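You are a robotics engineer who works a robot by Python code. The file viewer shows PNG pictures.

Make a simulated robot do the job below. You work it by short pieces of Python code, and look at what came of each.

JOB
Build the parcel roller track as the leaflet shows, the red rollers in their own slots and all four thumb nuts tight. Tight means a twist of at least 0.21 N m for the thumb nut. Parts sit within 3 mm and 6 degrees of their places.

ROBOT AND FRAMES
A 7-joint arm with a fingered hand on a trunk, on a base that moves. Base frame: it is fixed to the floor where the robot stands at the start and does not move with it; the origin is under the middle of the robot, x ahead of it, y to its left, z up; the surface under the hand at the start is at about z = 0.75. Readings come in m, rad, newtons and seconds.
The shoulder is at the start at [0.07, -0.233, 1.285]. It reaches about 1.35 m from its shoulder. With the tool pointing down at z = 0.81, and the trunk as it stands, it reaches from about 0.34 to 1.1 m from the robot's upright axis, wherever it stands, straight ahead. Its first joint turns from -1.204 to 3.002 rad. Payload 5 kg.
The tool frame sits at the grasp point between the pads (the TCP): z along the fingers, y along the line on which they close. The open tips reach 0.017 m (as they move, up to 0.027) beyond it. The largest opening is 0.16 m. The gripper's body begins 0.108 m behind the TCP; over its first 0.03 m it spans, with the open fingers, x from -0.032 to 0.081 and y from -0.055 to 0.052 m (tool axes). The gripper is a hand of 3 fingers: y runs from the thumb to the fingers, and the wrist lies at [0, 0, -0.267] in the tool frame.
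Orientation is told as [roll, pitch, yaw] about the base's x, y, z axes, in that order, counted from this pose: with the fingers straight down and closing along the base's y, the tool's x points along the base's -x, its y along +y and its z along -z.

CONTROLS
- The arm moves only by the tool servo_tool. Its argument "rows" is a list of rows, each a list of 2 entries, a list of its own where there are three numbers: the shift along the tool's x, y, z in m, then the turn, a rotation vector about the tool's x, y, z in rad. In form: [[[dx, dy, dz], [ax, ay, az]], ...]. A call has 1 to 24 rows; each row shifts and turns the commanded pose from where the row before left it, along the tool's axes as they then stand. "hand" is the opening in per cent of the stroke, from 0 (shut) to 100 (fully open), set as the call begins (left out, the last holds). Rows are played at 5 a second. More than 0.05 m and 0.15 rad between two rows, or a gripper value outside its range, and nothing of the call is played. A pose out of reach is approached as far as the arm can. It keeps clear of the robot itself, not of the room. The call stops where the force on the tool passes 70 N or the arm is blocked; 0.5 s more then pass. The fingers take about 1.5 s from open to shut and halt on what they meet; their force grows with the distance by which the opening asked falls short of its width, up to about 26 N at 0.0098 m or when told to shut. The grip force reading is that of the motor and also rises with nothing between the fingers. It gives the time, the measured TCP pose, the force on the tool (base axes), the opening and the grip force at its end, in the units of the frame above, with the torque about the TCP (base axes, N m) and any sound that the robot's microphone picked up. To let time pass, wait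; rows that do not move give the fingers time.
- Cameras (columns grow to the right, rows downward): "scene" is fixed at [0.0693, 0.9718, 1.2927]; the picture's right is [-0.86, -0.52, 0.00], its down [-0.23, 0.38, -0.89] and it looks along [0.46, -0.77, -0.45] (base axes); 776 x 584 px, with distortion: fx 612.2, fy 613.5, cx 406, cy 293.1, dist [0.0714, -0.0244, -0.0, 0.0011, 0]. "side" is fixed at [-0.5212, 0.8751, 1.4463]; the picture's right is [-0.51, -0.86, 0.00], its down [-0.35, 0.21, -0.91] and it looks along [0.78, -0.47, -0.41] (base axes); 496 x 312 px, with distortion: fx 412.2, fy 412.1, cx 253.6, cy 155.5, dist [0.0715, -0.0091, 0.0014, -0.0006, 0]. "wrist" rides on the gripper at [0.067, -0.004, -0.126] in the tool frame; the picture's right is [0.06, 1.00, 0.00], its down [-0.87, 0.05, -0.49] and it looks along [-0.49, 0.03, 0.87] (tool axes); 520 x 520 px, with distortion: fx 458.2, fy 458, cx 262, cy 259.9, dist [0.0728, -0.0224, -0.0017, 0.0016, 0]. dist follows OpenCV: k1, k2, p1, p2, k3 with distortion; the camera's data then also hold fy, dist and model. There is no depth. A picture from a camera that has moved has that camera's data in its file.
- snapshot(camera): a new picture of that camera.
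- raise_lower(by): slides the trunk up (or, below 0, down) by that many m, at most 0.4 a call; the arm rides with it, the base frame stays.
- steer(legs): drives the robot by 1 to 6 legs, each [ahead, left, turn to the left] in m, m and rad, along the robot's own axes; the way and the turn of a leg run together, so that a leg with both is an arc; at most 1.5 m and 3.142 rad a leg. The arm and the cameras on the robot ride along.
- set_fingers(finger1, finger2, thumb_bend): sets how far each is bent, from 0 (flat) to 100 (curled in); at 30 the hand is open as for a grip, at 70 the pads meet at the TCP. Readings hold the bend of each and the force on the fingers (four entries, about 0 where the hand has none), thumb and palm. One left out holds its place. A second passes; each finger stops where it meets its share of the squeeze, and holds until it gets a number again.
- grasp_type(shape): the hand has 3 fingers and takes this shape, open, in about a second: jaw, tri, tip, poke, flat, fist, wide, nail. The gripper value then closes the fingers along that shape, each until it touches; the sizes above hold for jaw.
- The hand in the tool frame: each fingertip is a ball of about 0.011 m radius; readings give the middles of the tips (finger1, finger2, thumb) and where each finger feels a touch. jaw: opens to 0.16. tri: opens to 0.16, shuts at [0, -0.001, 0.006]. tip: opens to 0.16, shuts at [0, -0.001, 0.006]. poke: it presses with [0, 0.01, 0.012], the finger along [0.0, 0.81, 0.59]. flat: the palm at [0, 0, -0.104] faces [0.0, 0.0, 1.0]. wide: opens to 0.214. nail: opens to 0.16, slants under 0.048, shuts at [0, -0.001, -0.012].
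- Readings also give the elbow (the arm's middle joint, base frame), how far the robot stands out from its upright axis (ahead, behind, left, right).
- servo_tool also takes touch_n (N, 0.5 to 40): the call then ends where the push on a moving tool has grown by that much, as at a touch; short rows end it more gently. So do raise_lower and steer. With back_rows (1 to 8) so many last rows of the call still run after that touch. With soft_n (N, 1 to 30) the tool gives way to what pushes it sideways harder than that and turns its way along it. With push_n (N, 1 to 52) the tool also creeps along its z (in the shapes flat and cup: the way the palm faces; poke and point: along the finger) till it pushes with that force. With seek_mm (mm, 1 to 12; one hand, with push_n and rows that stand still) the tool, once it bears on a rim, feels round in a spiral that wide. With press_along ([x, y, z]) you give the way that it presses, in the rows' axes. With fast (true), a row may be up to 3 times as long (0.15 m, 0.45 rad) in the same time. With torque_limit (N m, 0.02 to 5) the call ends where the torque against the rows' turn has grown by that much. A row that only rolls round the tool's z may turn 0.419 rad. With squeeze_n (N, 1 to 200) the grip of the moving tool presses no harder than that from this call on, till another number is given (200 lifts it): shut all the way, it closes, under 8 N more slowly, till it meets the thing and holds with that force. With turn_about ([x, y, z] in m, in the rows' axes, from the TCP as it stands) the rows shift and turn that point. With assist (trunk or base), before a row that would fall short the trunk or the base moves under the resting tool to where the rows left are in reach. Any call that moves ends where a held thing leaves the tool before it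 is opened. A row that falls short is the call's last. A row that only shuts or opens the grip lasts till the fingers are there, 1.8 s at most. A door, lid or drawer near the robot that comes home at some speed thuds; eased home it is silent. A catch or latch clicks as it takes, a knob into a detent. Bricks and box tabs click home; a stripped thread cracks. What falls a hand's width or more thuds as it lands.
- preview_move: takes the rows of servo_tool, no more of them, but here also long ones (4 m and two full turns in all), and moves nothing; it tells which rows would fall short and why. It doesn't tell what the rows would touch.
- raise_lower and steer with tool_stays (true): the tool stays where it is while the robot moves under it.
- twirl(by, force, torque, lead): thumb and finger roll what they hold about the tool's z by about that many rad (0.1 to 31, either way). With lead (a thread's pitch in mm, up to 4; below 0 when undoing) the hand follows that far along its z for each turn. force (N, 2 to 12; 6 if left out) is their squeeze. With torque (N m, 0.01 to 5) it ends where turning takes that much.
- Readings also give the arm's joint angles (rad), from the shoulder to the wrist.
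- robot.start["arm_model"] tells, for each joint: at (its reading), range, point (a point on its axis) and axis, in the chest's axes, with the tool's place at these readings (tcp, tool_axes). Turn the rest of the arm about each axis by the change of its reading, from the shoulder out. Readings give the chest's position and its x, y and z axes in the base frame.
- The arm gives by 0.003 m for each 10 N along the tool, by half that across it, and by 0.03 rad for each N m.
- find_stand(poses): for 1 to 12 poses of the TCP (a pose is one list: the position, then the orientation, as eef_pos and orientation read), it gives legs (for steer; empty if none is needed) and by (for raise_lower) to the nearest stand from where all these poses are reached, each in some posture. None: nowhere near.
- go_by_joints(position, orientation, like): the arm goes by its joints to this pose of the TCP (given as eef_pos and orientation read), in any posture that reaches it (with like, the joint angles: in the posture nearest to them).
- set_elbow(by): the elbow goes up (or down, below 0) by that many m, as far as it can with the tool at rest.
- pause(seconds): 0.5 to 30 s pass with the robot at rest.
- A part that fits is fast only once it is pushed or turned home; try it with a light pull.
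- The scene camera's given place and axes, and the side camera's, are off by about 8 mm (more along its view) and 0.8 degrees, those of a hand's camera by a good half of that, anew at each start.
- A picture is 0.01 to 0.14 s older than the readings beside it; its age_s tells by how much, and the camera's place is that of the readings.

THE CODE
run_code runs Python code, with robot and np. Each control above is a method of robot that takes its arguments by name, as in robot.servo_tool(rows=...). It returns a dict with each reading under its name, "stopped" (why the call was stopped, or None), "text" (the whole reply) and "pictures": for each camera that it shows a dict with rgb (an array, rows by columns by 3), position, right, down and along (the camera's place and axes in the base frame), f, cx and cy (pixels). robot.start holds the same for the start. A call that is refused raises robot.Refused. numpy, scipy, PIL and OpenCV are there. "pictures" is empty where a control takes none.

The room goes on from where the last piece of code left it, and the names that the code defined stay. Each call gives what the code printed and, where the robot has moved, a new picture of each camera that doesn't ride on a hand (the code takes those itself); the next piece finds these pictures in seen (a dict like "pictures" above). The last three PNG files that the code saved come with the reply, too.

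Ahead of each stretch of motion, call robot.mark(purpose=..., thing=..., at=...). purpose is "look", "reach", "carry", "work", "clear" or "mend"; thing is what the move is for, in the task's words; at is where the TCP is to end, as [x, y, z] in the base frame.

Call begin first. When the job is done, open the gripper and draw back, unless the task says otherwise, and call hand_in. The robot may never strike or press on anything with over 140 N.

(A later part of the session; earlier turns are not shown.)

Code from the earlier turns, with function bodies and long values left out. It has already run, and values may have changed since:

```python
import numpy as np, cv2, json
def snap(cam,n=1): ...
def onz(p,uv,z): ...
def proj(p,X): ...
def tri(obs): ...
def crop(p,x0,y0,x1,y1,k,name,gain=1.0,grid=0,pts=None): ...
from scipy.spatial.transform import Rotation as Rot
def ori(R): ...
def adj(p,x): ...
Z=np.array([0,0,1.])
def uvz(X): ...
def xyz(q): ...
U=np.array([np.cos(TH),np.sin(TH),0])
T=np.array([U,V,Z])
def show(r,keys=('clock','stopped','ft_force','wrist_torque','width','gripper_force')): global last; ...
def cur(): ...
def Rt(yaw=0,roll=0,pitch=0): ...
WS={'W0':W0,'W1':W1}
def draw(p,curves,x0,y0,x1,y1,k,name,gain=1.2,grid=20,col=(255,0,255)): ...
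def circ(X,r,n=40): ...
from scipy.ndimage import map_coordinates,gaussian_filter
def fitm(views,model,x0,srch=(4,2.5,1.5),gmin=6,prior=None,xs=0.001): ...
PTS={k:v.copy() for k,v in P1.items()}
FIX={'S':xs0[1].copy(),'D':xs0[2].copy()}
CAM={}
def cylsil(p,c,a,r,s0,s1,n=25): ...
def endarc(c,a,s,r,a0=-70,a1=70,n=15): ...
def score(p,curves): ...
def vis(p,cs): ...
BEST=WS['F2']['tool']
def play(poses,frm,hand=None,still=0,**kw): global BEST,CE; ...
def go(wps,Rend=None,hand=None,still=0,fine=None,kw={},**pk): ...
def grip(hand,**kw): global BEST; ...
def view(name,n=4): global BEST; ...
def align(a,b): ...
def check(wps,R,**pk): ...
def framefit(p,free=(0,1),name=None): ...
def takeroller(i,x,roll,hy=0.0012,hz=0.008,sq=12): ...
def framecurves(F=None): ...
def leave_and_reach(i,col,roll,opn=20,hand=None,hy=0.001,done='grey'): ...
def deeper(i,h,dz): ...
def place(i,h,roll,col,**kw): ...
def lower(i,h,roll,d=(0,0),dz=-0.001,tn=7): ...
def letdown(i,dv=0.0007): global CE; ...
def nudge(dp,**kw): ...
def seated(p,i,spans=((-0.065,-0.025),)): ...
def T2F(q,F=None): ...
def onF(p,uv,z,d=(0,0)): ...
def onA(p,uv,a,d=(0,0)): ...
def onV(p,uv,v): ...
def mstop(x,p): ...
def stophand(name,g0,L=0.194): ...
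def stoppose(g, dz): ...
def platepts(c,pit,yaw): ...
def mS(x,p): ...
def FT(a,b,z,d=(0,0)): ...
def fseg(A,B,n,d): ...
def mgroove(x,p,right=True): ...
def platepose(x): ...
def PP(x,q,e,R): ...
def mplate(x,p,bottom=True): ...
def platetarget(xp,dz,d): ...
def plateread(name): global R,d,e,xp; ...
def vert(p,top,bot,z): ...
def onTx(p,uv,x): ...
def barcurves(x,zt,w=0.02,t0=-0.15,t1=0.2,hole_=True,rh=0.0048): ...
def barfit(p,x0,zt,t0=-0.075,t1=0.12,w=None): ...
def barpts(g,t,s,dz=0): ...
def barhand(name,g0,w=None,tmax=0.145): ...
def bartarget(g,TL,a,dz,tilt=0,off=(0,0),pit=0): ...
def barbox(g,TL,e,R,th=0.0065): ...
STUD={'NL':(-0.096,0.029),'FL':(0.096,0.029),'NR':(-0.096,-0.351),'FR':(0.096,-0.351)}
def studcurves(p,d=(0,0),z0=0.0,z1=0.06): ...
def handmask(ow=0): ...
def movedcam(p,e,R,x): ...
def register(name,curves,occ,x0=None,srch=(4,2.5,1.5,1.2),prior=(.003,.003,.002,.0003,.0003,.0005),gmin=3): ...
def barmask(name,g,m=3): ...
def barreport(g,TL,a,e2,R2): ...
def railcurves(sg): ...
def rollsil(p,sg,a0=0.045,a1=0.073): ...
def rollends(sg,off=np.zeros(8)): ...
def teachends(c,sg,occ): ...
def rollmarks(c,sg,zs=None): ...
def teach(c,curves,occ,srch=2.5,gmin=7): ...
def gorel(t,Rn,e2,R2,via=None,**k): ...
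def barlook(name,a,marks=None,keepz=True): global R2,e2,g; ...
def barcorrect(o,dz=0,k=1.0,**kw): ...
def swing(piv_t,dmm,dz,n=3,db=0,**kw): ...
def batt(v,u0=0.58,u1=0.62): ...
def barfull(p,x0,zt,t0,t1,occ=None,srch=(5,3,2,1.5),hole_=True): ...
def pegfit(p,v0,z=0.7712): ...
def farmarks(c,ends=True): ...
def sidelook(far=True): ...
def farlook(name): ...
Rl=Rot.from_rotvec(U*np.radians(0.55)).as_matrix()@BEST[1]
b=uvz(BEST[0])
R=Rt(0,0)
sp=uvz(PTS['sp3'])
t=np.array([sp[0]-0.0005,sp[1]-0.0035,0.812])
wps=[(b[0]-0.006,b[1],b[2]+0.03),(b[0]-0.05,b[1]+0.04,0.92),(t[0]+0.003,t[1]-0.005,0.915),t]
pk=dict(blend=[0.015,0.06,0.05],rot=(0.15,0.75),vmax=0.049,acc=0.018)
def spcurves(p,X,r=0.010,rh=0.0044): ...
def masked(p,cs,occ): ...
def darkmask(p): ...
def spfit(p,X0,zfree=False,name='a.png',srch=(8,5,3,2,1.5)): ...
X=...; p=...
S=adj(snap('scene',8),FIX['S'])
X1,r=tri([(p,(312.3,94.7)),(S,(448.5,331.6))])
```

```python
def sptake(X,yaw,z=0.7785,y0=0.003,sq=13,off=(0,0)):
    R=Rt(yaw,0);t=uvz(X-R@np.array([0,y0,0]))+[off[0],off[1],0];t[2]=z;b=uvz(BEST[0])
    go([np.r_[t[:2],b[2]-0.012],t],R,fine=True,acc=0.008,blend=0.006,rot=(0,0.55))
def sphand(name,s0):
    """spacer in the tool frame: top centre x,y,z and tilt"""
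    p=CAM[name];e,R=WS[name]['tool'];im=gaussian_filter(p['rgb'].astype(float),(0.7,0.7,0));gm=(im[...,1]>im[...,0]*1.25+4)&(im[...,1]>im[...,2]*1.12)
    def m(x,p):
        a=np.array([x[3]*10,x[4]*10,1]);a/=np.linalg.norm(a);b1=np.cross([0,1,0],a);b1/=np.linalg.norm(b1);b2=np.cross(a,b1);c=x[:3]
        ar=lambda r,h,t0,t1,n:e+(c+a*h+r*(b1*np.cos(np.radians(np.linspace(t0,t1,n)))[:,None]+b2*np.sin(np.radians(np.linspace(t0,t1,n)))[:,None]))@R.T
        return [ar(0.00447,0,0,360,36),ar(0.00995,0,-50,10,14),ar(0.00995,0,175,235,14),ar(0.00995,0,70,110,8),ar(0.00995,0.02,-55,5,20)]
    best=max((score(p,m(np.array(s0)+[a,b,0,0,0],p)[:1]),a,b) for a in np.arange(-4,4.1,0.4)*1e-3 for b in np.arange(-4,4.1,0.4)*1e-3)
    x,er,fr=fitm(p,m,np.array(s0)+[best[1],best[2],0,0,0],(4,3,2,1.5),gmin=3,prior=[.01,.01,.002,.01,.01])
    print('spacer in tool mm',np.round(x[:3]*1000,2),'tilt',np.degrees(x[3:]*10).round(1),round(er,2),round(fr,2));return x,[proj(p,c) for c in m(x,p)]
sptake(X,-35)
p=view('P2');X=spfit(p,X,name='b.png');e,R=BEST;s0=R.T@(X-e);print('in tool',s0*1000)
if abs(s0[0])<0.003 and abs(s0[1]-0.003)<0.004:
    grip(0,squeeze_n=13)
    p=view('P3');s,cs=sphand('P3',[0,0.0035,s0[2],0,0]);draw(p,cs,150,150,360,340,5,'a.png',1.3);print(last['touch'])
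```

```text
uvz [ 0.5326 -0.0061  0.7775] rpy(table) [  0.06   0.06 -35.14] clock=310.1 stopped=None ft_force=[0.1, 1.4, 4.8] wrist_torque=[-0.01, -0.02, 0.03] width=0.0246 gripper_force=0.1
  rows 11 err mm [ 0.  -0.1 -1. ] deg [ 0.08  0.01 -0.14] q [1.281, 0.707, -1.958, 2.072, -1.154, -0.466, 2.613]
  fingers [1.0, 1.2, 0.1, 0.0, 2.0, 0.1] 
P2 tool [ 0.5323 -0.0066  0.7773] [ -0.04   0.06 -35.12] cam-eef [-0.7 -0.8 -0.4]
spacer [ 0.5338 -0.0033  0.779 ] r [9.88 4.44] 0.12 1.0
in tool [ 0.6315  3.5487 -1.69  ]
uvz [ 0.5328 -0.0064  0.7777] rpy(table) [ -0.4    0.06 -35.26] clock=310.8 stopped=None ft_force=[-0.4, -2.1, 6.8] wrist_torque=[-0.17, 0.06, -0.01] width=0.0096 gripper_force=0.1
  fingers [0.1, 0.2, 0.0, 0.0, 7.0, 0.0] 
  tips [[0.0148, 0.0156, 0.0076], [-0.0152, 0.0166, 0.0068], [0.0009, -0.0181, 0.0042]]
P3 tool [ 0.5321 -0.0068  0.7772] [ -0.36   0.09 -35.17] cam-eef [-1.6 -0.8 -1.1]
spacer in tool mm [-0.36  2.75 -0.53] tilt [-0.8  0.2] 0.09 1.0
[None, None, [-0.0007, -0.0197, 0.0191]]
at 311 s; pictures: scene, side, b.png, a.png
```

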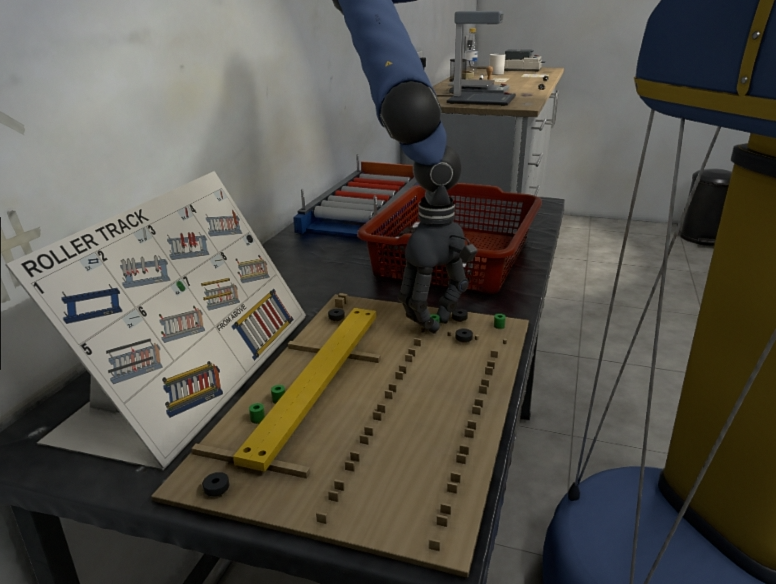

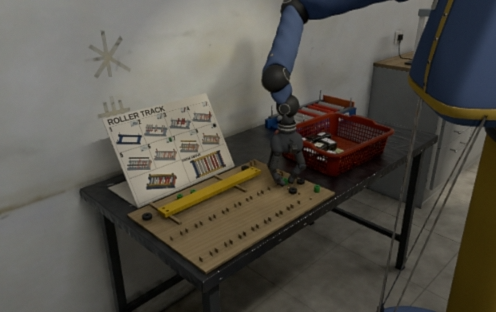

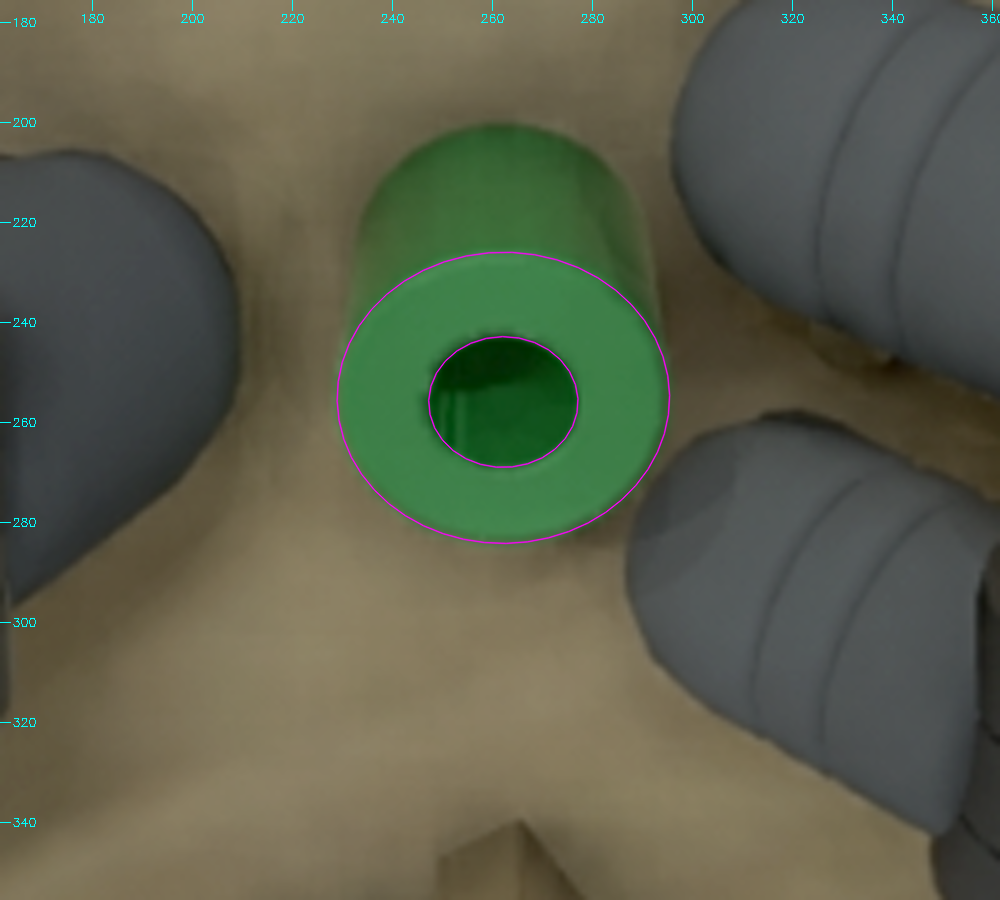

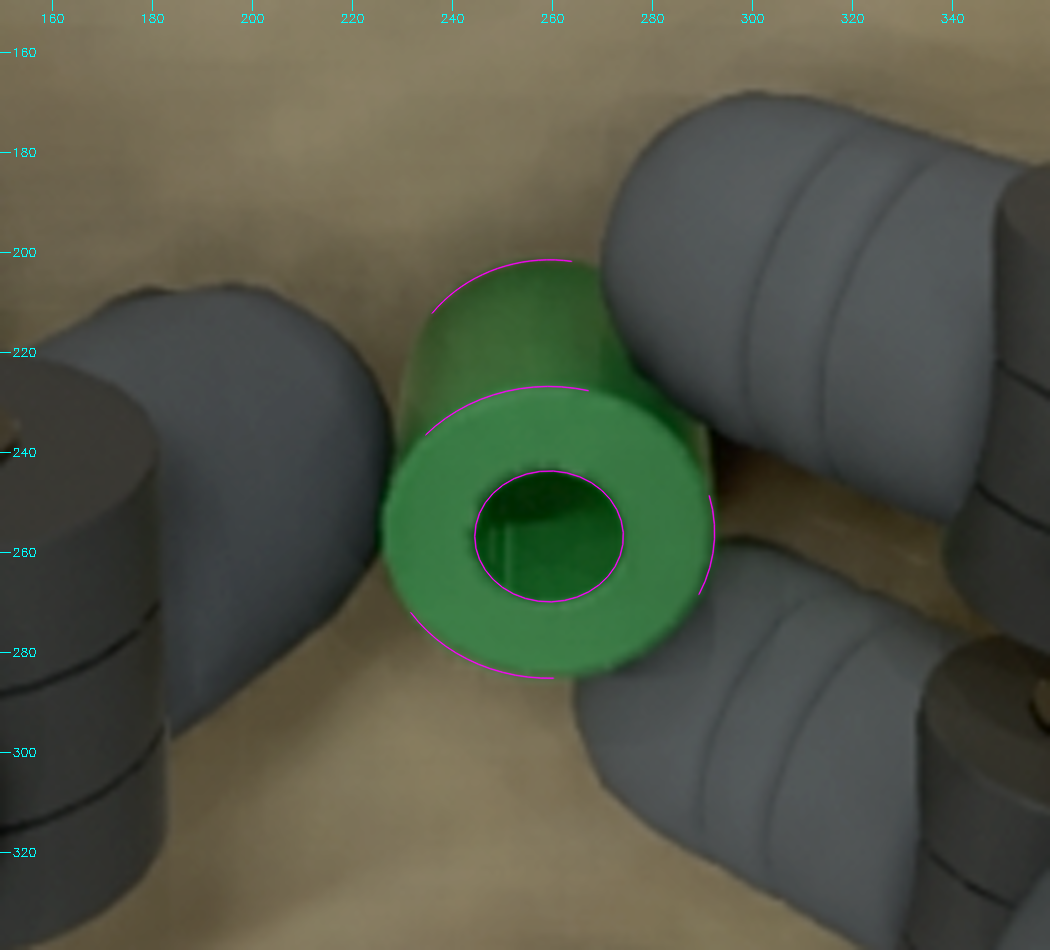

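```python
play([(BEST[0]+Z*0.002,BEST[1])],BEST,still=2)
print(last['fingertips'],last['touch'])
p=view('P4');s,cs=sphand('P4',s);draw(p,cs,150,150,360,340,5,'a.png',1.3)
```

```text
uvz [ 0.5326 -0.0068  0.7793] rpy(table) [  0.06   0.11 -35.14] clock=311.9 stopped=None ft_force=[0.1, -0.4, -0.4] wrist_torque=[-0.05, -0.01, 0.05] width=0.0064 gripper_force=13.5
  rows 3 err mm [0.5 0.1 0.1] deg [ 0.36 -0.22  0.03] q [1.283, 0.707, -1.957, 2.075, -1.157, -0.466, 2.616]
  fingers [4.9, 10.5, 0.0, 0.1, 10.3, 0.1] 
[[0.0154, 0.0092, 0.0043], [-0.0159, 0.0138, 0.0061], [-0.0001, -0.0142, 0.0043]] [[0.0087, 0.0091, 0.0068], [-0.0088, 0.0089, 0.0067], [-0.0012, -0.0043, 0.0052]]
P4 tool [ 0.5323 -0.0058  0.78  ] [ -0.02   0.16 -35.11] cam-eef [-0.5  1.8  1.5]
spacer in tool mm [-0.86  5.26 -1.81] tilt [ 1.6 -3.3] 0.14 0.87
at 312 s; pictures: scene, side, a.png
```

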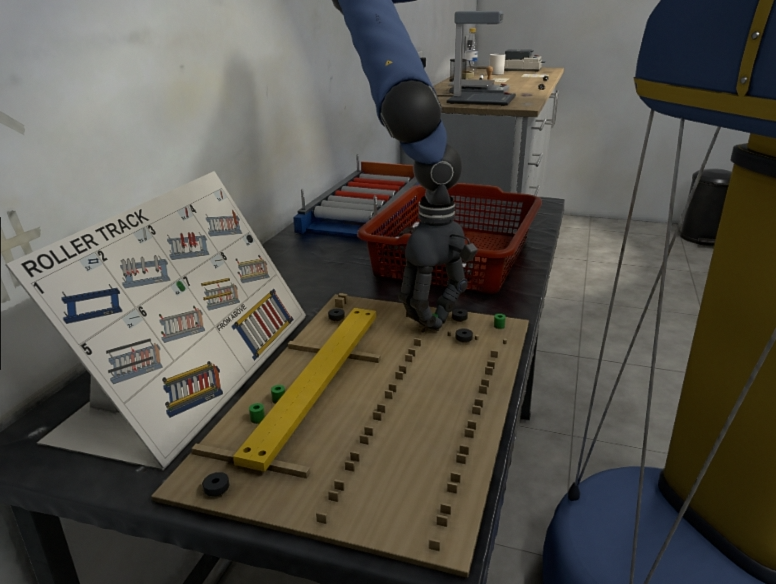

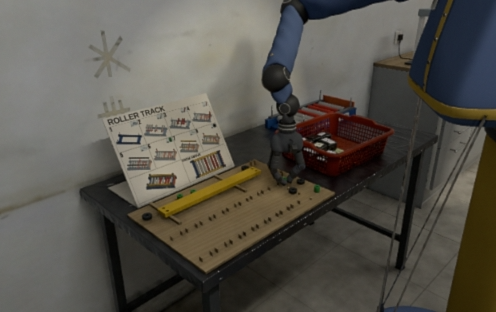

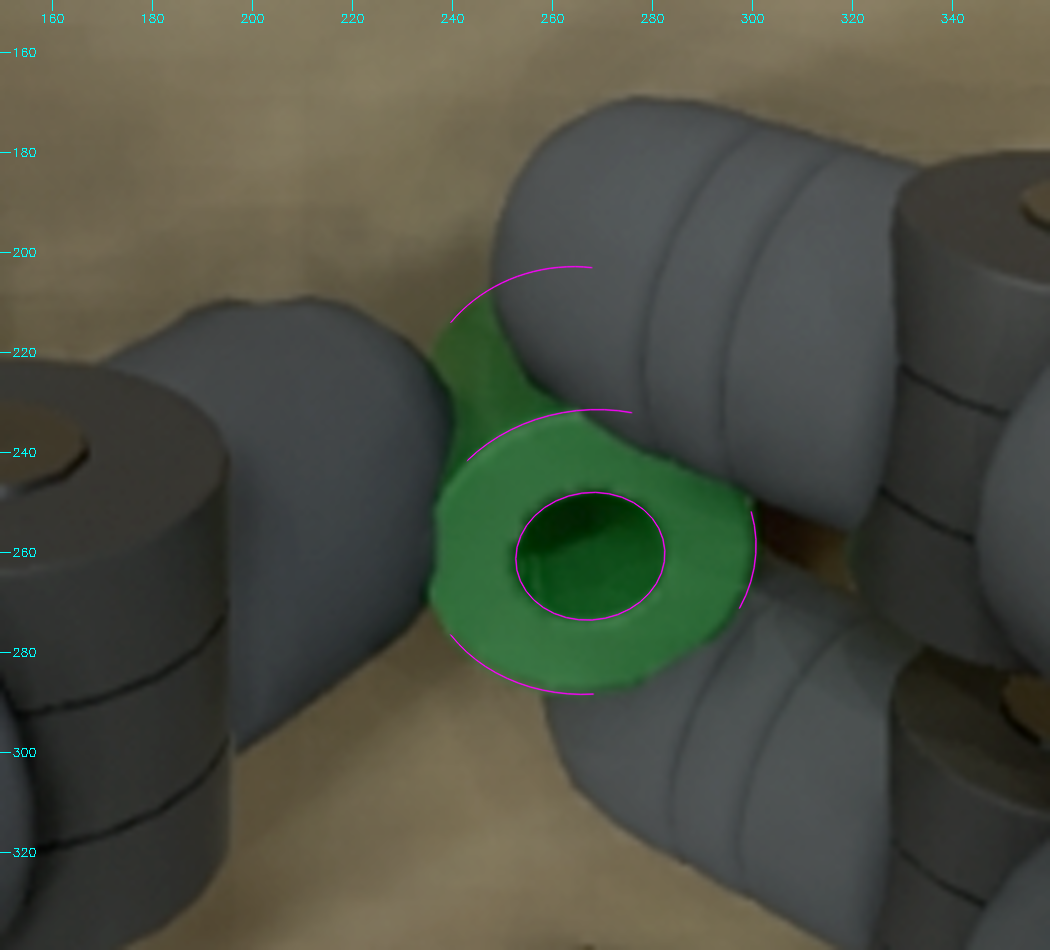

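```python
def spax(s): a=np.array([s[3]*10,s[4]*10,1]);return a/np.linalg.norm(a)
def sptarget(s,key,dz,yaw=0,H=0.02,d=(0,0)):
    R0=Rt(yaw,0);Rn=align(R0@spax(s),-Z)@R0;return FT(*STUD[key],0.06+dz,d)-Rn@(s[:3]+spax(s)*H),Rn
def spcarry(s,key,yaw=0,dz=0.03,thing='green spacer',H=0.02,extra=[]):
    t,Rn=sptarget(s,key,dz,yaw,H);t=uvz(t);b=uvz(BEST[0]);robot.mark(purpose='carry',thing=thing,at=list(xyz(t-[0,0,dz+0.03])))
    wps=[(b[0],b[1],0.925)]+extra+[(t[0]-0.004,t[1]+0.004,0.925),t]
    pk=dict(acc=0.016,vmax=0.049,blend=[0.06]+[0.15]*len(extra)+[0.04],rot=(0.15,0.8))
    if check(wps,Rn,**pk): go(wps,Rn,**pk);return True
s[3]*=0.5
if spcarry(s,'FL'):
    p=view('P5');s,cs=sphand('P5',s);print(last['fingertips'])
    draw(p,cs+vis(p,studcurves(p,z0=0.0065)+railcurves(1)),100,0,420,340,3,'a.png',1.3)
```

```text
preview: every row is in reach
uvz [ 0.6556 -0.119   0.9231] rpy(table) [  1.09   0.29 -22.48] clock=314.1 stopped=stopped in row 10: the held thing left the tool; the commanded pose is now the measured one ft_force=[0.4, 0.2, 0.5] wrist_torque=[-0.01, 0.01, 0.01] width=0.0 gripper_force=11.7
  rows 19 err mm [-321.   309.3   20.7] deg [ -1.99   1.49 -22.46] q [1.569, 1.077, -1.977, 2.217, -1.222, -0.253, 2.176]
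  fingers [0.0, 0.0, 0.0, 0.0, 0.0, 0.0] 
P5 tool [ 0.6549 -0.1204  0.9237] [  1.09   0.33 -22.48] cam-eef [-1.4 -2.9  1.3]
spacer in tool mm [  1.88   6.56 -10.62] tilt [11.7  7.4] 0.34 0.5
[[0.0154, 0.0071, 0.0071], [-0.0146, 0.0079, 0.0059], [0.0, -0.01, 0.0054]]
at 314 s; pictures: scene, side, a.png
```

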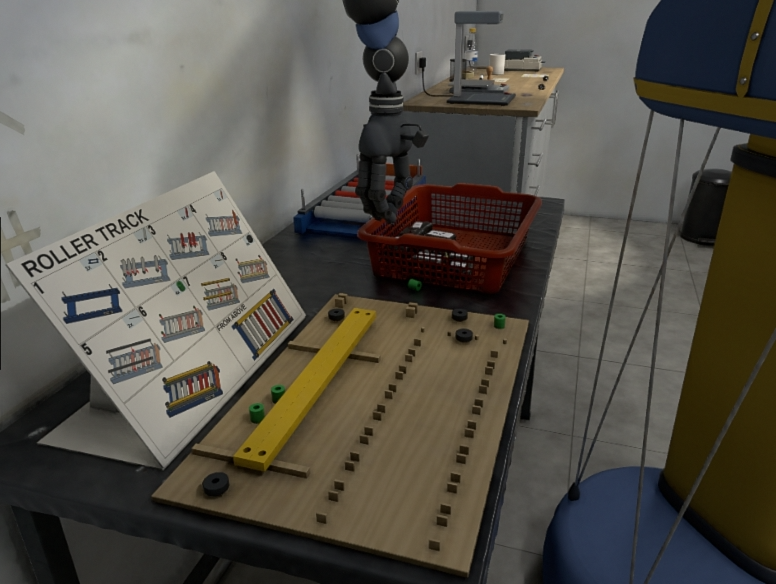

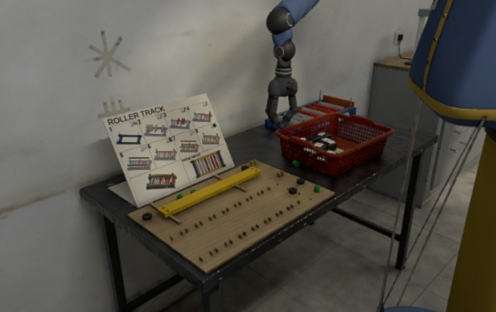

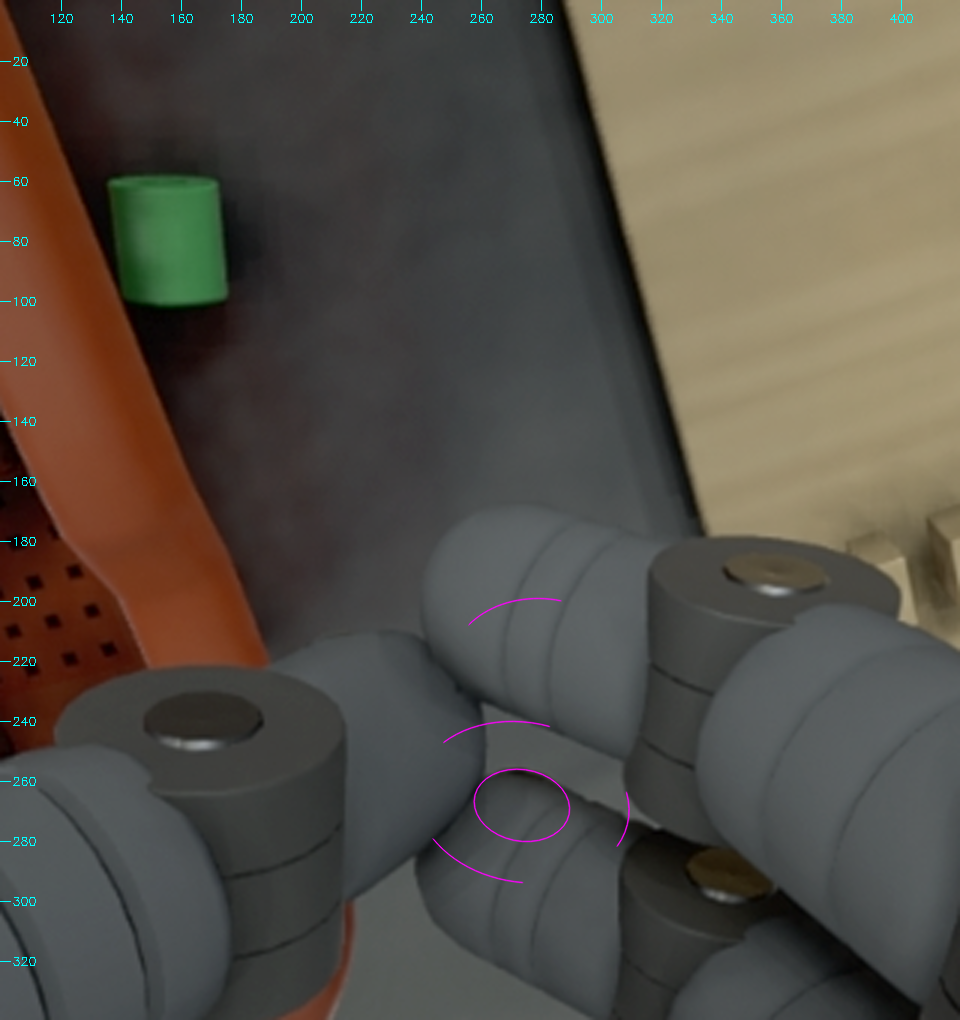

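```python
print(last['text'][:400])
p=view('P6');crop(p,90,20,230,140,7,'a.png',1.5,10)
S=adj(snap('scene',8),FIX['S']);crop(S,360,225,480,315,8,'b.png',1.5,10)
def lyingcurves(x,p,z=0.762):
    c=xyz([x[0],x[1],z]);a=xyz([np.cos(x[2]*10),np.sin(x[2]*10),0])
    return cylsil(p,c,a,0.01,-0.008,0.008,10)+[endarc(c,a,s*0.01,0.01,-60,60,14) for s in(-1,1)]
q=uvz(onz(p,(155.5,80),0.762));print(q)
best=max((score(p,lyingcurves([q[0],q[1],np.radians(a)/10],p)),a) for a in range(-90,90,2));print(best)
xl,er,fr=fitm(p,lyingcurves,[q[0],q[1],np.radians(best[1])/10],(3,2,1.5),gmin=3);print(xl,np.degrees(xl[2]*10),er,fr)
draw(p,[proj(p,c) for c in lyingcurves(xl,p)],90,20,230,140,7,'a.png',1.5,10)
print('rim',[uvz(onz(p,uv,0.855)) for uv in((104,0),(140,98),(170,170))], proj(S,xyz([xl[0],xl[1],0.762])))
crop(p,0,0,520,520,2,'c.png',1.4,20)
```

```text
clock: 314.1
eef_pos: [0.6646, 0.0478, 0.9231]
orientation: [0.019, 0.005, -0.141]
ft_force: [0.4, 0.2, 0.5]
wrist_torque: [-0.01, 0.01, 0.01]
width: 0.0
gripper_force: 11.7
shape: jaw
bend: [71.0, 71.0, 70.0]
finger forces: [0.0, 0.0, 0.0, 0.0, 0.0, 0.0]
fingertips: [[0.0154, 0.0071, 0.0071], [-0.0146, 0.0079, 0.0059], [0.0, -0.01, 0.0054]]
joint angles: [1.569, 1.077, -1.977, 2.217, -1.222, -0.2
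P6 tool [ 0.6549 -0.1204  0.9237] [  1.09   0.33 -22.48] cam-eef [-1.4 -2.9  1.3]
[ 0.6127 -0.1623  0.762 ]
(np.float64(7.841624172102761), -18)
[ 0.6125 -0.1619 -0.0342] -19.59446851068889 0.14725063421820866 1.0
rim [array([ 0.5771, -0.1469,  0.855 ]), array([ 0.6101, -0.1499,  0.855 ]), array([ 0.6402, -0.1511,  0.855 ])] [414.4173 283.1285]
at 314 s; pictures: b.png, a.png, c.png
```

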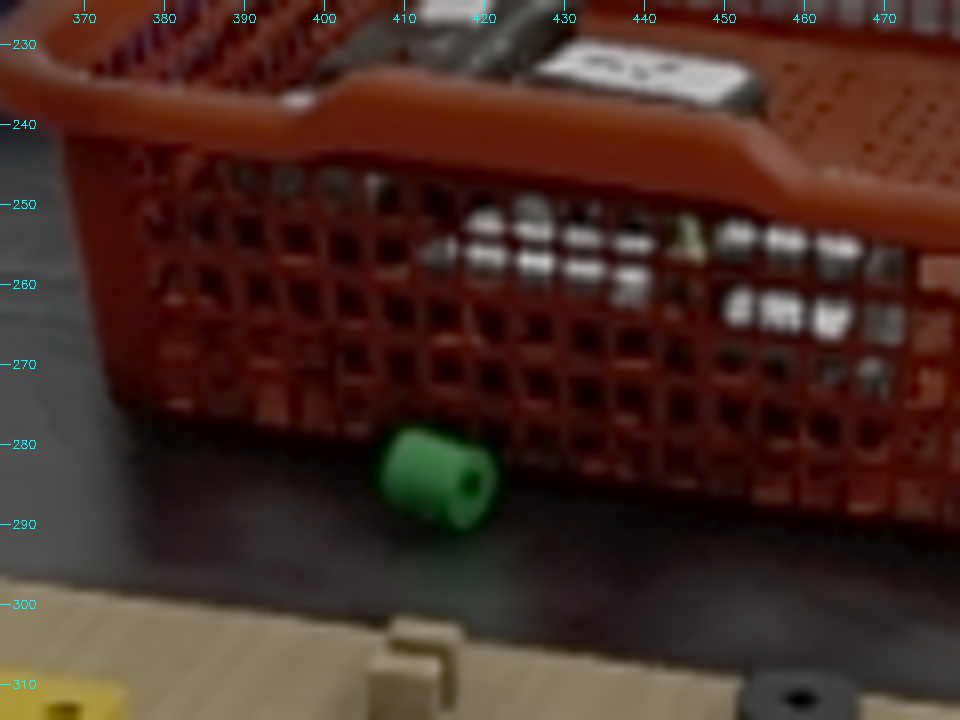

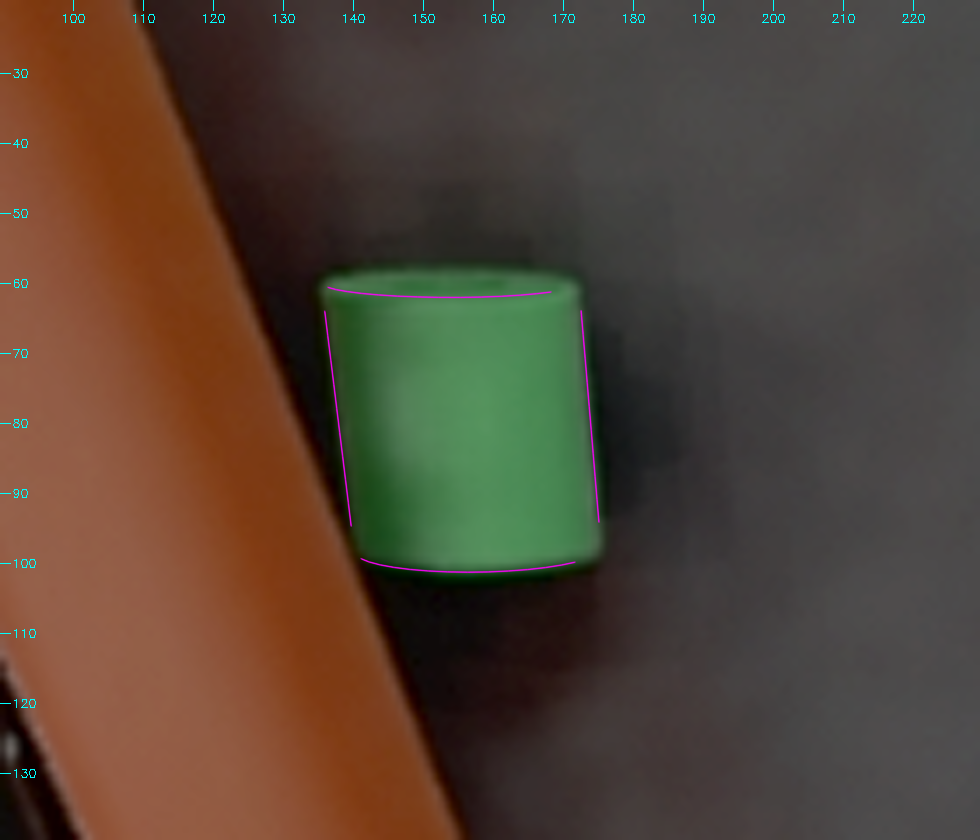

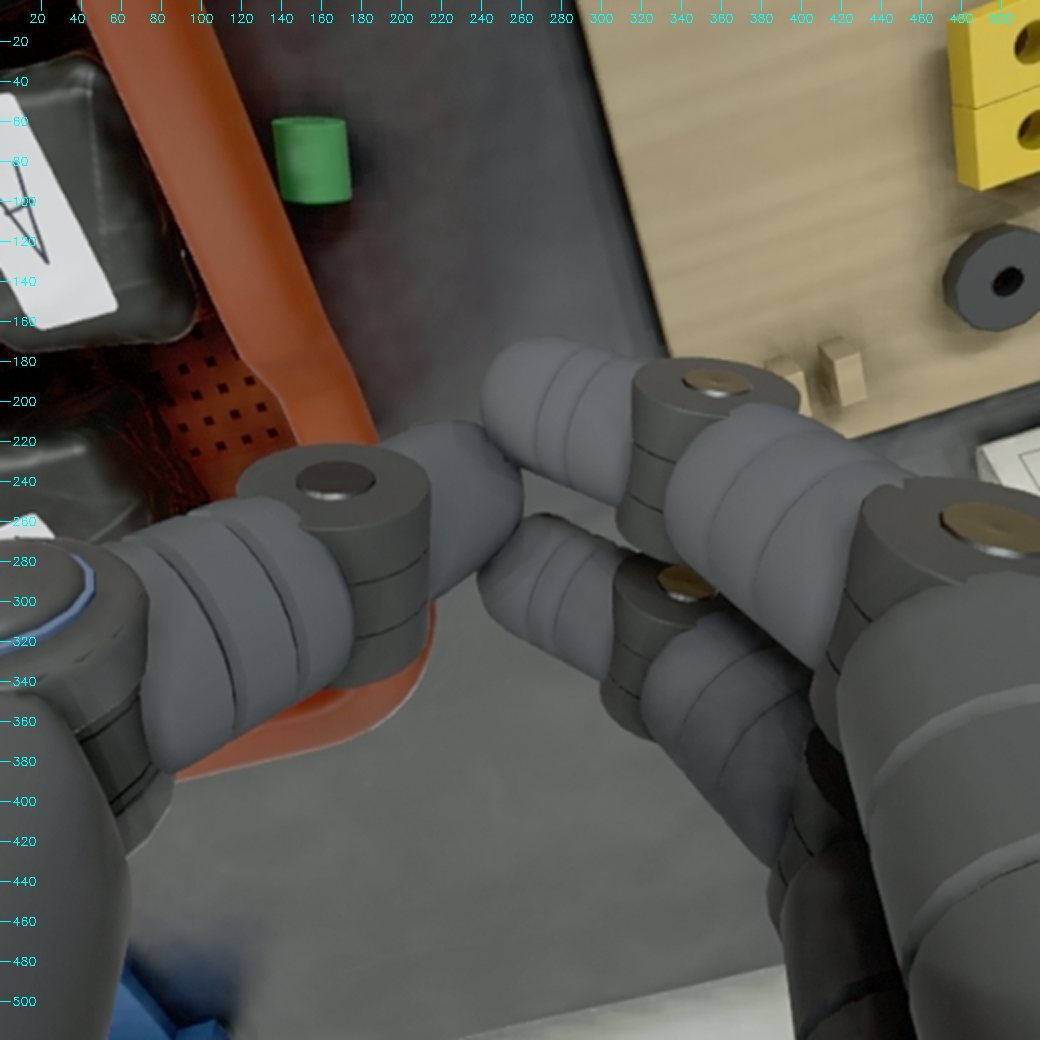

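```python
robot.mark(purpose='mend',thing='green spacer',at=list(xyz([0.6125,-0.158,0.768])))
r=show(robot.grasp_type(shape='tip'));CE=BEST=cur();print(r['fingertips'],r['bend'],r['text'][-200:])
p=view('T1');crop(p,0,0,520,520,2,'a.png',1.4,20)
S=adj(snap('scene',4),FIX['S']);crop(S,320,90,470,260,6,'b.png',1.6,10)
```

```text
uvz [ 0.6552 -0.1208  0.9231] rpy(table) [  1.15   0.46 -22.59] clock=315.1 stopped=None ft_force=[0.2, -0.5, 0.1] wrist_torque=[-0.02, 0.01, -0.01] width=0.1595 gripper_force=0.2
[[0.0147, 0.0858, 0.0083], [-0.015, 0.0814, 0.0097], [0.0005, -0.0877, 0.0074]] [32.0, 34.0, 32.0] ng: [0.0685, -0.1865, 0.941]
stands out: [0.635, 0.28, 0.28, 0.809]
chest position: [0.0771, -0.1866, 1.4429]
chest axes: [[0.5895, 0.8078, -0.0034], [-0.8078, 0.5895, 0.0052], [0.0062, -0.0003, 1.0]]
T1 tool [ 0.655  -0.1209  0.923 ] [  1.13   0.47 -22.51] cam-eef [-0.5 -0.1 -0.3]
at 315 s; pictures: scene, side, a.png, b.png
```

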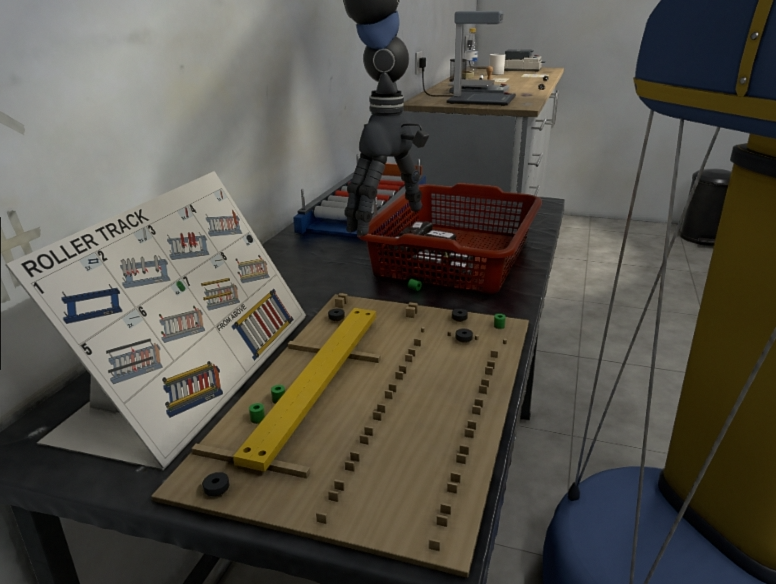

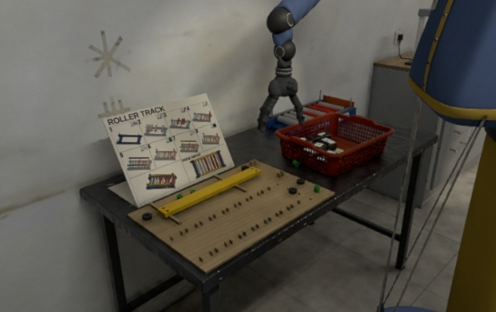

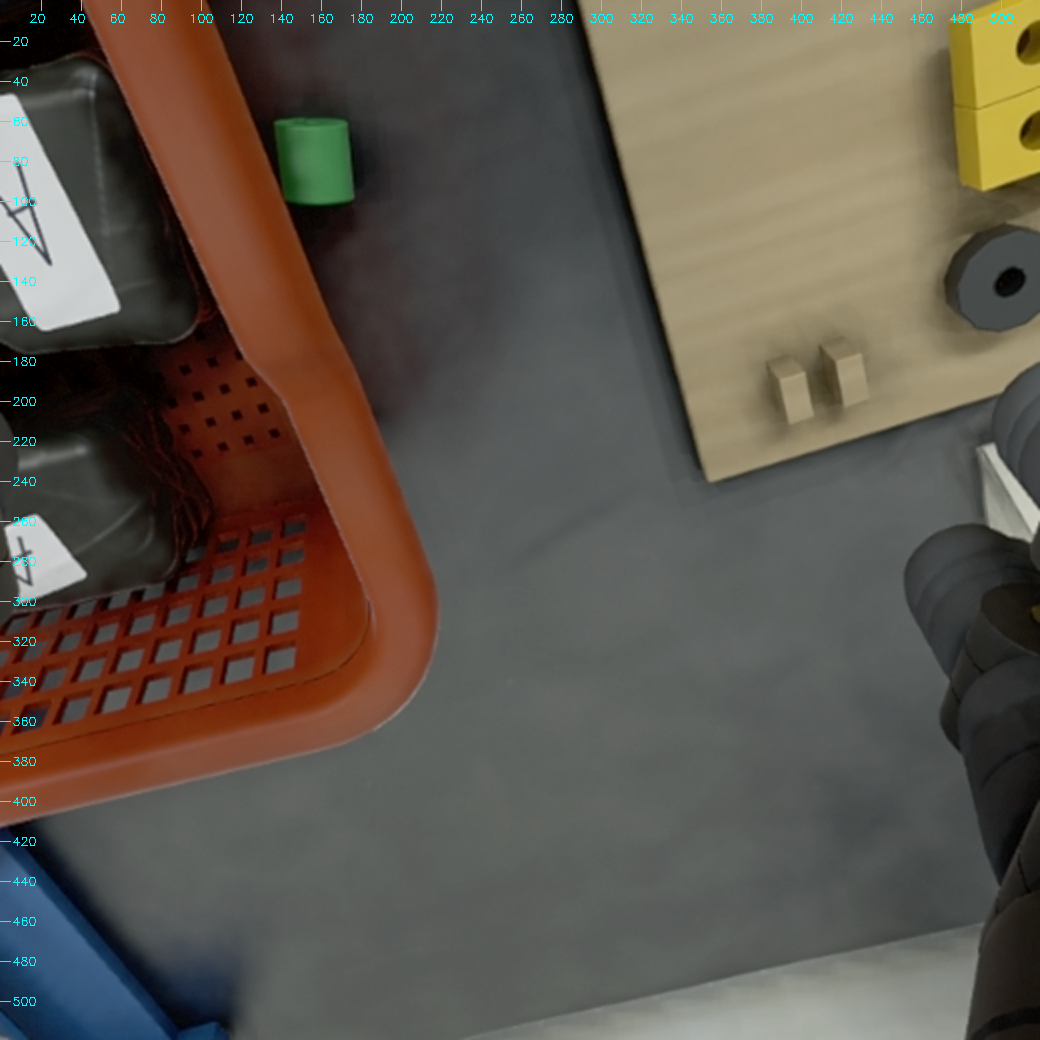

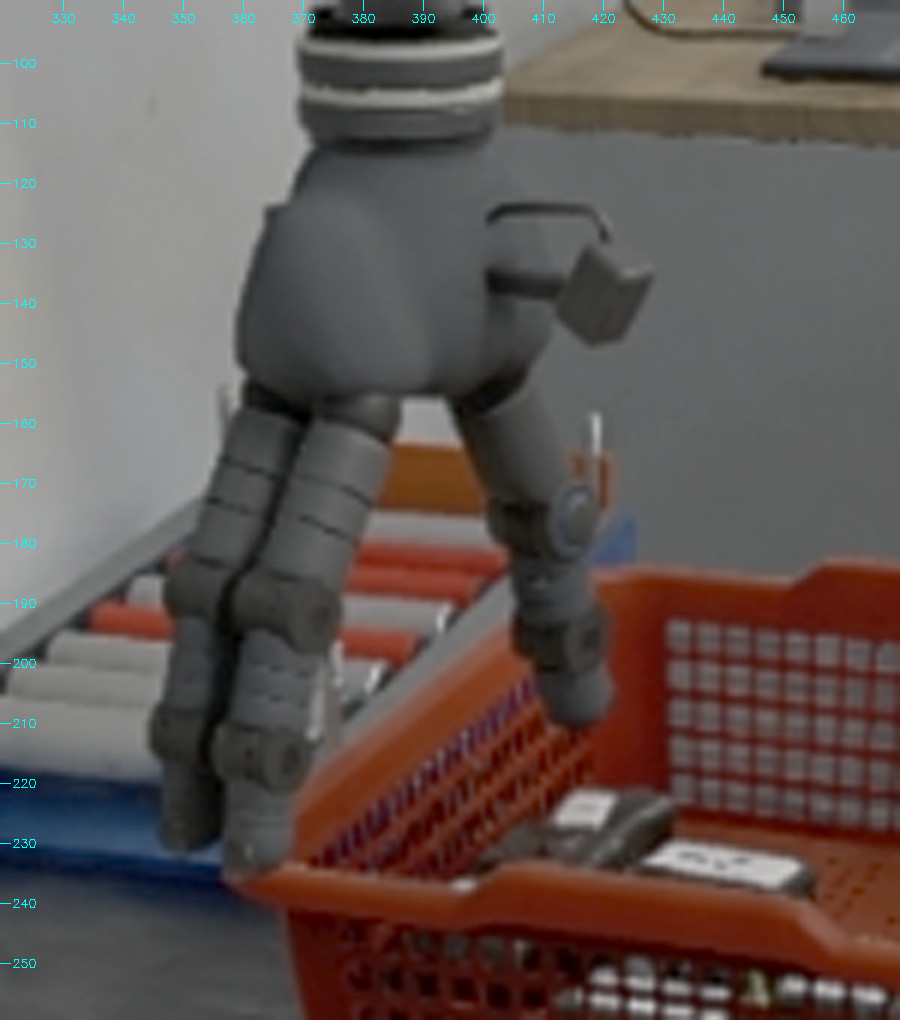

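```python
print('basket foot',[uvz(onz(S,uv,0.752)) for uv in((374.5,275.5),(400,279),(440,285),(470,289))])
Rm=Rt(76,0,40);zt=uvz(Rm[:,2]);c0=np.array([xl[0],xl[1]+0.001,0.7655]);tg=c0-zt*0.0055;so=tg-zt*0.075;print(tg,so)
wps=[(0.64,-0.075,0.915),so-zt*0.05+[0,0,0.02],so]
pk=dict(blend=[0.03,0.03],rot=(0.0,0.55),vmax=0.04,acc=0.016,wmax=0.14)
if check(wps,Rm,**pk):
    go(wps,Rm,hand=20,**pk);print(last['fingertips'],last['bend'])
    p=view('T2');draw(p,vis(p,lyingcurves(xl,p)),0,0,520,520,2,'a.png',1.5)
```

```text
basket foot [array([ 0.7104, -0.1951,  0.752 ]), array([ 0.6529, -0.1934,  0.752 ]), array([ 0.565 , -0.1884,  0.752 ]), array([ 0.5019, -0.187 ,  0.752 ])]
[ 0.6133 -0.1575  0.7697] [ 0.625  -0.1107  0.8272]
preview: every row is in reach
uvz [ 0.627  -0.1101  0.8266] rpy(table) [-0.06 40.28 75.84] clock=318.8 stopped=None ft_force=[0.2, -0.2, -0.7] wrist_torque=[-0.01, 0.01, -0.01] width=0.0331 gripper_force=0.1
  rows 17 err mm [ 2.   0.6 -0.6] deg [-0.28  0.03 -0.12] q [1.592, 0.426, -2.403, 1.747, -1.33, 0.291, 0.579]
  fingers [0.0, 0.0, 0.1, 0.0, 0.1, 0.0] 
[[0.0149, 0.0272, 0.0056], [-0.0147, 0.0261, 0.0066], [-0.0003, -0.0283, 0.0036]] [62.0, 62.0, 62.0]
T2 tool [ 0.6269 -0.11    0.826 ] [-0.13 40.25 75.81] cam-eef [-0.2  0.1 -1.2]
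at 319 s; pictures: scene, side, a.png
```

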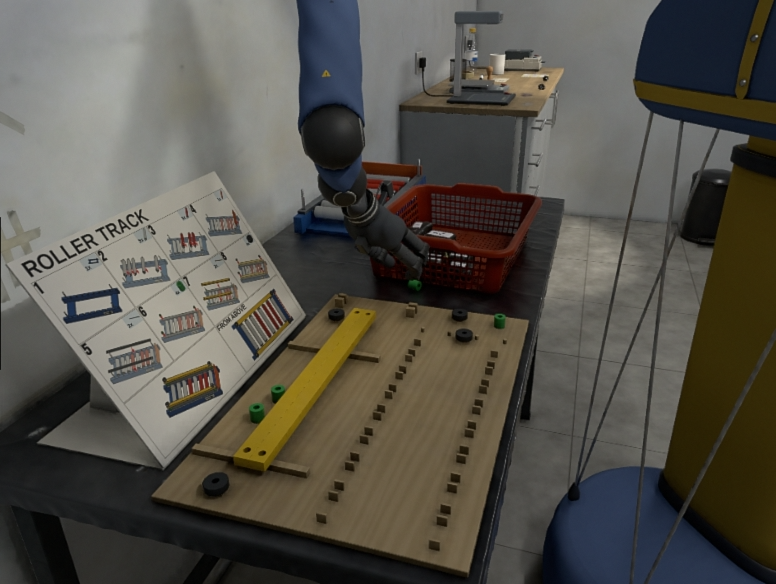

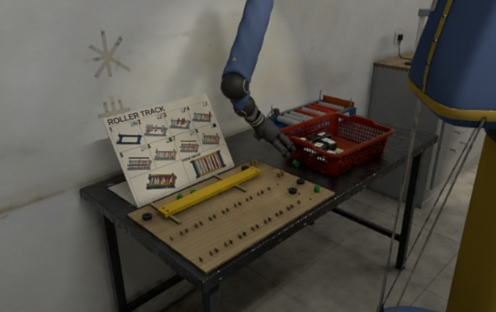

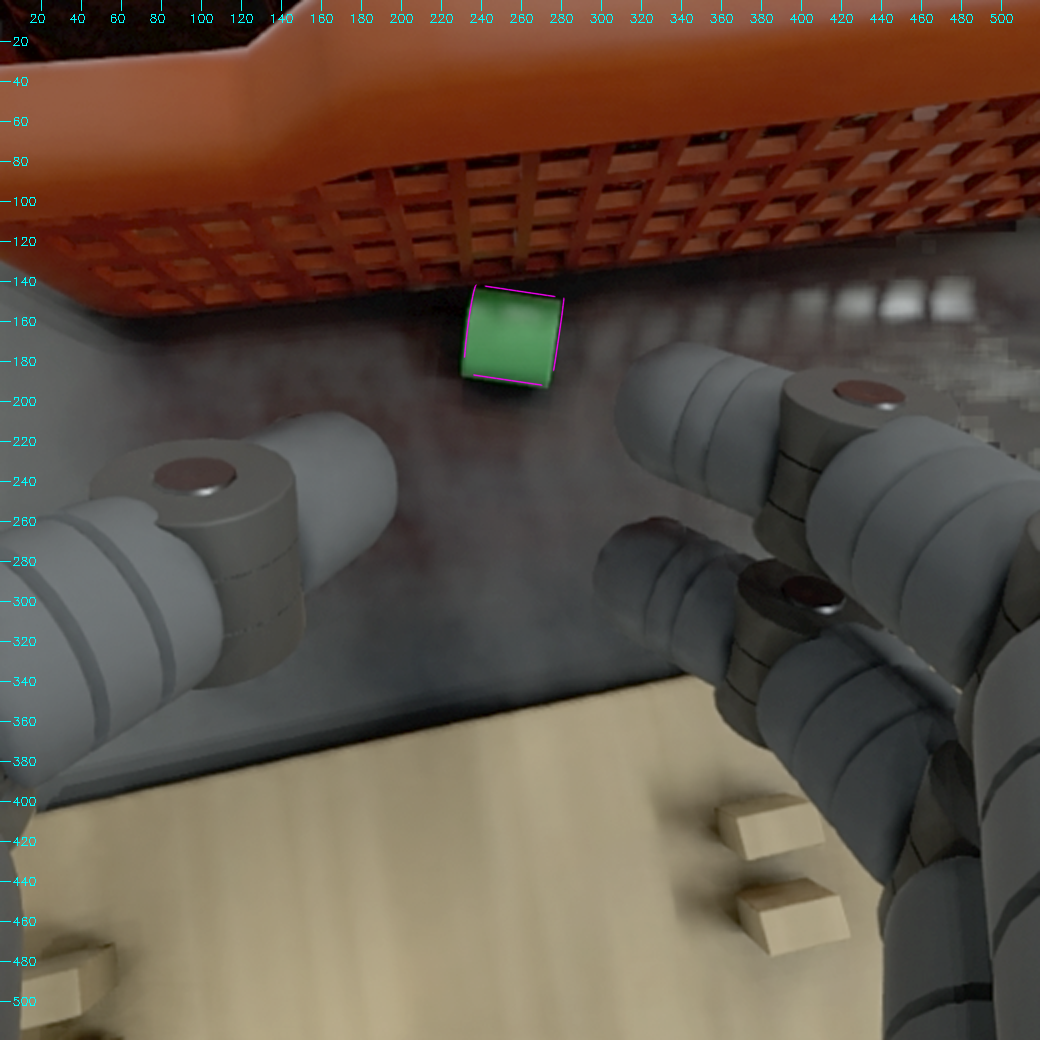

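```python
def handspheres(yt,y1,y2):
    o=[]
    def chain(P,r,tag):
        for i in range(len(P)-1):
            for k in np.linspace(0,1,6): o.append((*(np.array(P[i])*(1-k)+np.array(P[i+1])*k),r[i]*(1-k)+r[i+1]*k,tag))
    chain([(0,yt,0.005),(0,yt-0.012,-0.017),(0,-0.0614+0.55*(yt+0.027),-0.054),(0,-0.04,-0.105)],[0.011,0.013,0.015,0.014],0)
    for x,y,tag in((0.015,y1,1),(-0.015,y2,2)):
        chain([(x,y,0.0065),(x,y+0.0134,-0.009),(x,0.0557+0.55*(y-0.026),-0.0506),(x,0.035,-0.105)],[0.0102,0.012,0.013,0.012],tag)
    for y in(-0.028,0,0.028):
        for z in(-0.128,-0.145):o.append((0,y,z,0.034,3))
    o+=[(0.072,-0.004,-0.133,0.018,4),(0,0,-0.19,0.036,5),(0,0,-0.267,0.046,5),(0,0,-0.35,0.056,5)]
    return np.array(o)
def boxd(P,lo,hi):
    d=np.maximum(np.maximum(np.array(lo)-P,P-np.array(hi)),0);return np.linalg.norm(d,axis=1)
def clearance(t,R,yt,y1,y2):
    H=handspheres(yt,y1,y2);P=uvz(xyz(t)+H[:,:3]@R.T);r=H[:,3];Q=P.copy();Q[:,1]+=0.04*(P[:,0]-0.61)
    wall=np.where(P[:,2]<0.85,(Q[:,1]-(-0.1905+(P[:,2]-0.752)*0.28))*0.96,1)
    d={'table':P[:,2]-0.752,'wall':wall,'rim':boxd(Q,(0.4,-0.17,0.836),(0.745,-0.149,0.868)),'tray':boxd(P,(0.374,-0.079,0.7),(0.754,0.48,0.759)),'blocks':boxd(P,(0.575,-0.054,0.7),(0.735,-0.024,0.779)),'rails':boxd(P,(0.635,0.005,0.7),(0.73,0.42,0.783))}
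    return {k:(round(float((v-r).min()*1000),1),int(H[np.argmin(v-r),4])) for k,v in d.items()}
xl,er,fr=fitm(p,lyingcurves,xl,(4,3,2,1.5),gmin=3);print(xl,np.degrees(xl[2]*10),er)
TH0=np.array([0,-0.0195,0.0045]);F20=np.array([-0.015,0.018,0.0065])
def skewpose(c,ang,lean,f=F20):
    """pinch line (thumb -> finger) horizontal along -axis(ang); hand leaning by lean about it"""
    dt=(f-TH0)/np.linalg.norm(f-TH0);zt=np.array([0,0,1.])-dt*dt[2];zt/=np.linalg.norm(zt);A=np.c_[np.cross(dt,zt),dt,zt]
    dw=xyz([-np.cos(np.radians(ang)),-np.sin(np.radians(ang)),0]);zw=Rot.from_rotvec(dw*np.radians(lean)).as_matrix()@(-Z);B=np.c_[np.cross(dw,zw),dw,zw]
    R=B@A.T;return np.array(c)-uvz(R@((f+TH0)/2)),R
for ang in(-10,-19):
    for lean in(40,50,60,70):
        t,R=skewpose([xl[0],xl[1],0.764],ang,lean)
        print(ang,lean,np.degrees(ori(T@R)).round(1),clearance(t,R,-0.026,0.024,0.024),clearance(t,R,-0.0195,0.008,0.018)['wall'])
```

```text
[ 0.6132 -0.1614 -0.034 ] -19.472605647832033 0.09130697552111053
-10 40 [ 19.7  35.6 107.2] {'table': (-1.2, 0), 'wall': (-10.7, 1), 'rim': (-12.2, 1), 'tray': (44.7, 0), 'blocks': (54.4, 3), 'rails': (83.8, 3)} (-7.5, 1)
-10 50 [ 26.1  44.4 111.3] {'table': (-1.4, 0), 'wall': (-8.2, 1), 'rim': (-2.3, 1), 'tray': (35.3, 0), 'blocks': (34.4, 3), 'rails': (60.4, 3)} (-5.7, 1)
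-10 60 [ 34.6  52.6 117.7] {'table': (-1.5, 0), 'wall': (-5.0, 1), 'rim': (7.1, 1), 'tray': (24.0, 0), 'blocks': (14.2, 3), 'rails': (34.7, 3)} (-3.2, 1)
-10 70 [ 46.9  60.  127.9] {'table': (-1.5, 0), 'wall': (-1.1, 1), 'rim': (14.9, 1), 'tray': (11.1, 0), 'blocks': (-6.8, 3), 'rails': (10.4, 3)} (-0.1, 1)
-19 40 [19.7 35.6 98.2] {'table': (-1.2, 0), 'wall': (-7.8, 1), 'rim': (-8.2, 1), 'tray': (53.7, 0), 'blocks': (57.5, 3), 'rails': (90.4, 3)} (-7.0, 1)
-19 50 [ 26.1  44.4 102.3] {'table': (-1.4, 0), 'wall': (-5.4, 1), 'rim': (1.0, 1), 'tray': (43.3, 0), 'blocks': (36.6, 3), 'rails': (66.8, 3)} (-5.2, 1)
-19 60 [ 34.6  52.6 108.7] {'table': (-1.5, 0), 'wall': (-2.3, 1), 'rim': (9.6, 1), 'tray': (30.8, 0), 'blocks': (15.1, 3), 'rails': (41.8, 3)} (-2.8, 1)
-19 70 [ 46.9  60.  118.9] {'table': (-1.5, 0), 'wall': (1.4, 1), 'rim': (16.7, 1), 'tray': (13.2, 3), 'blocks': (-6.8, 3), 'rails': (18.6, 5)} (0.1, 1)
at 319 s; pictures: none, as the robot has not moved
```

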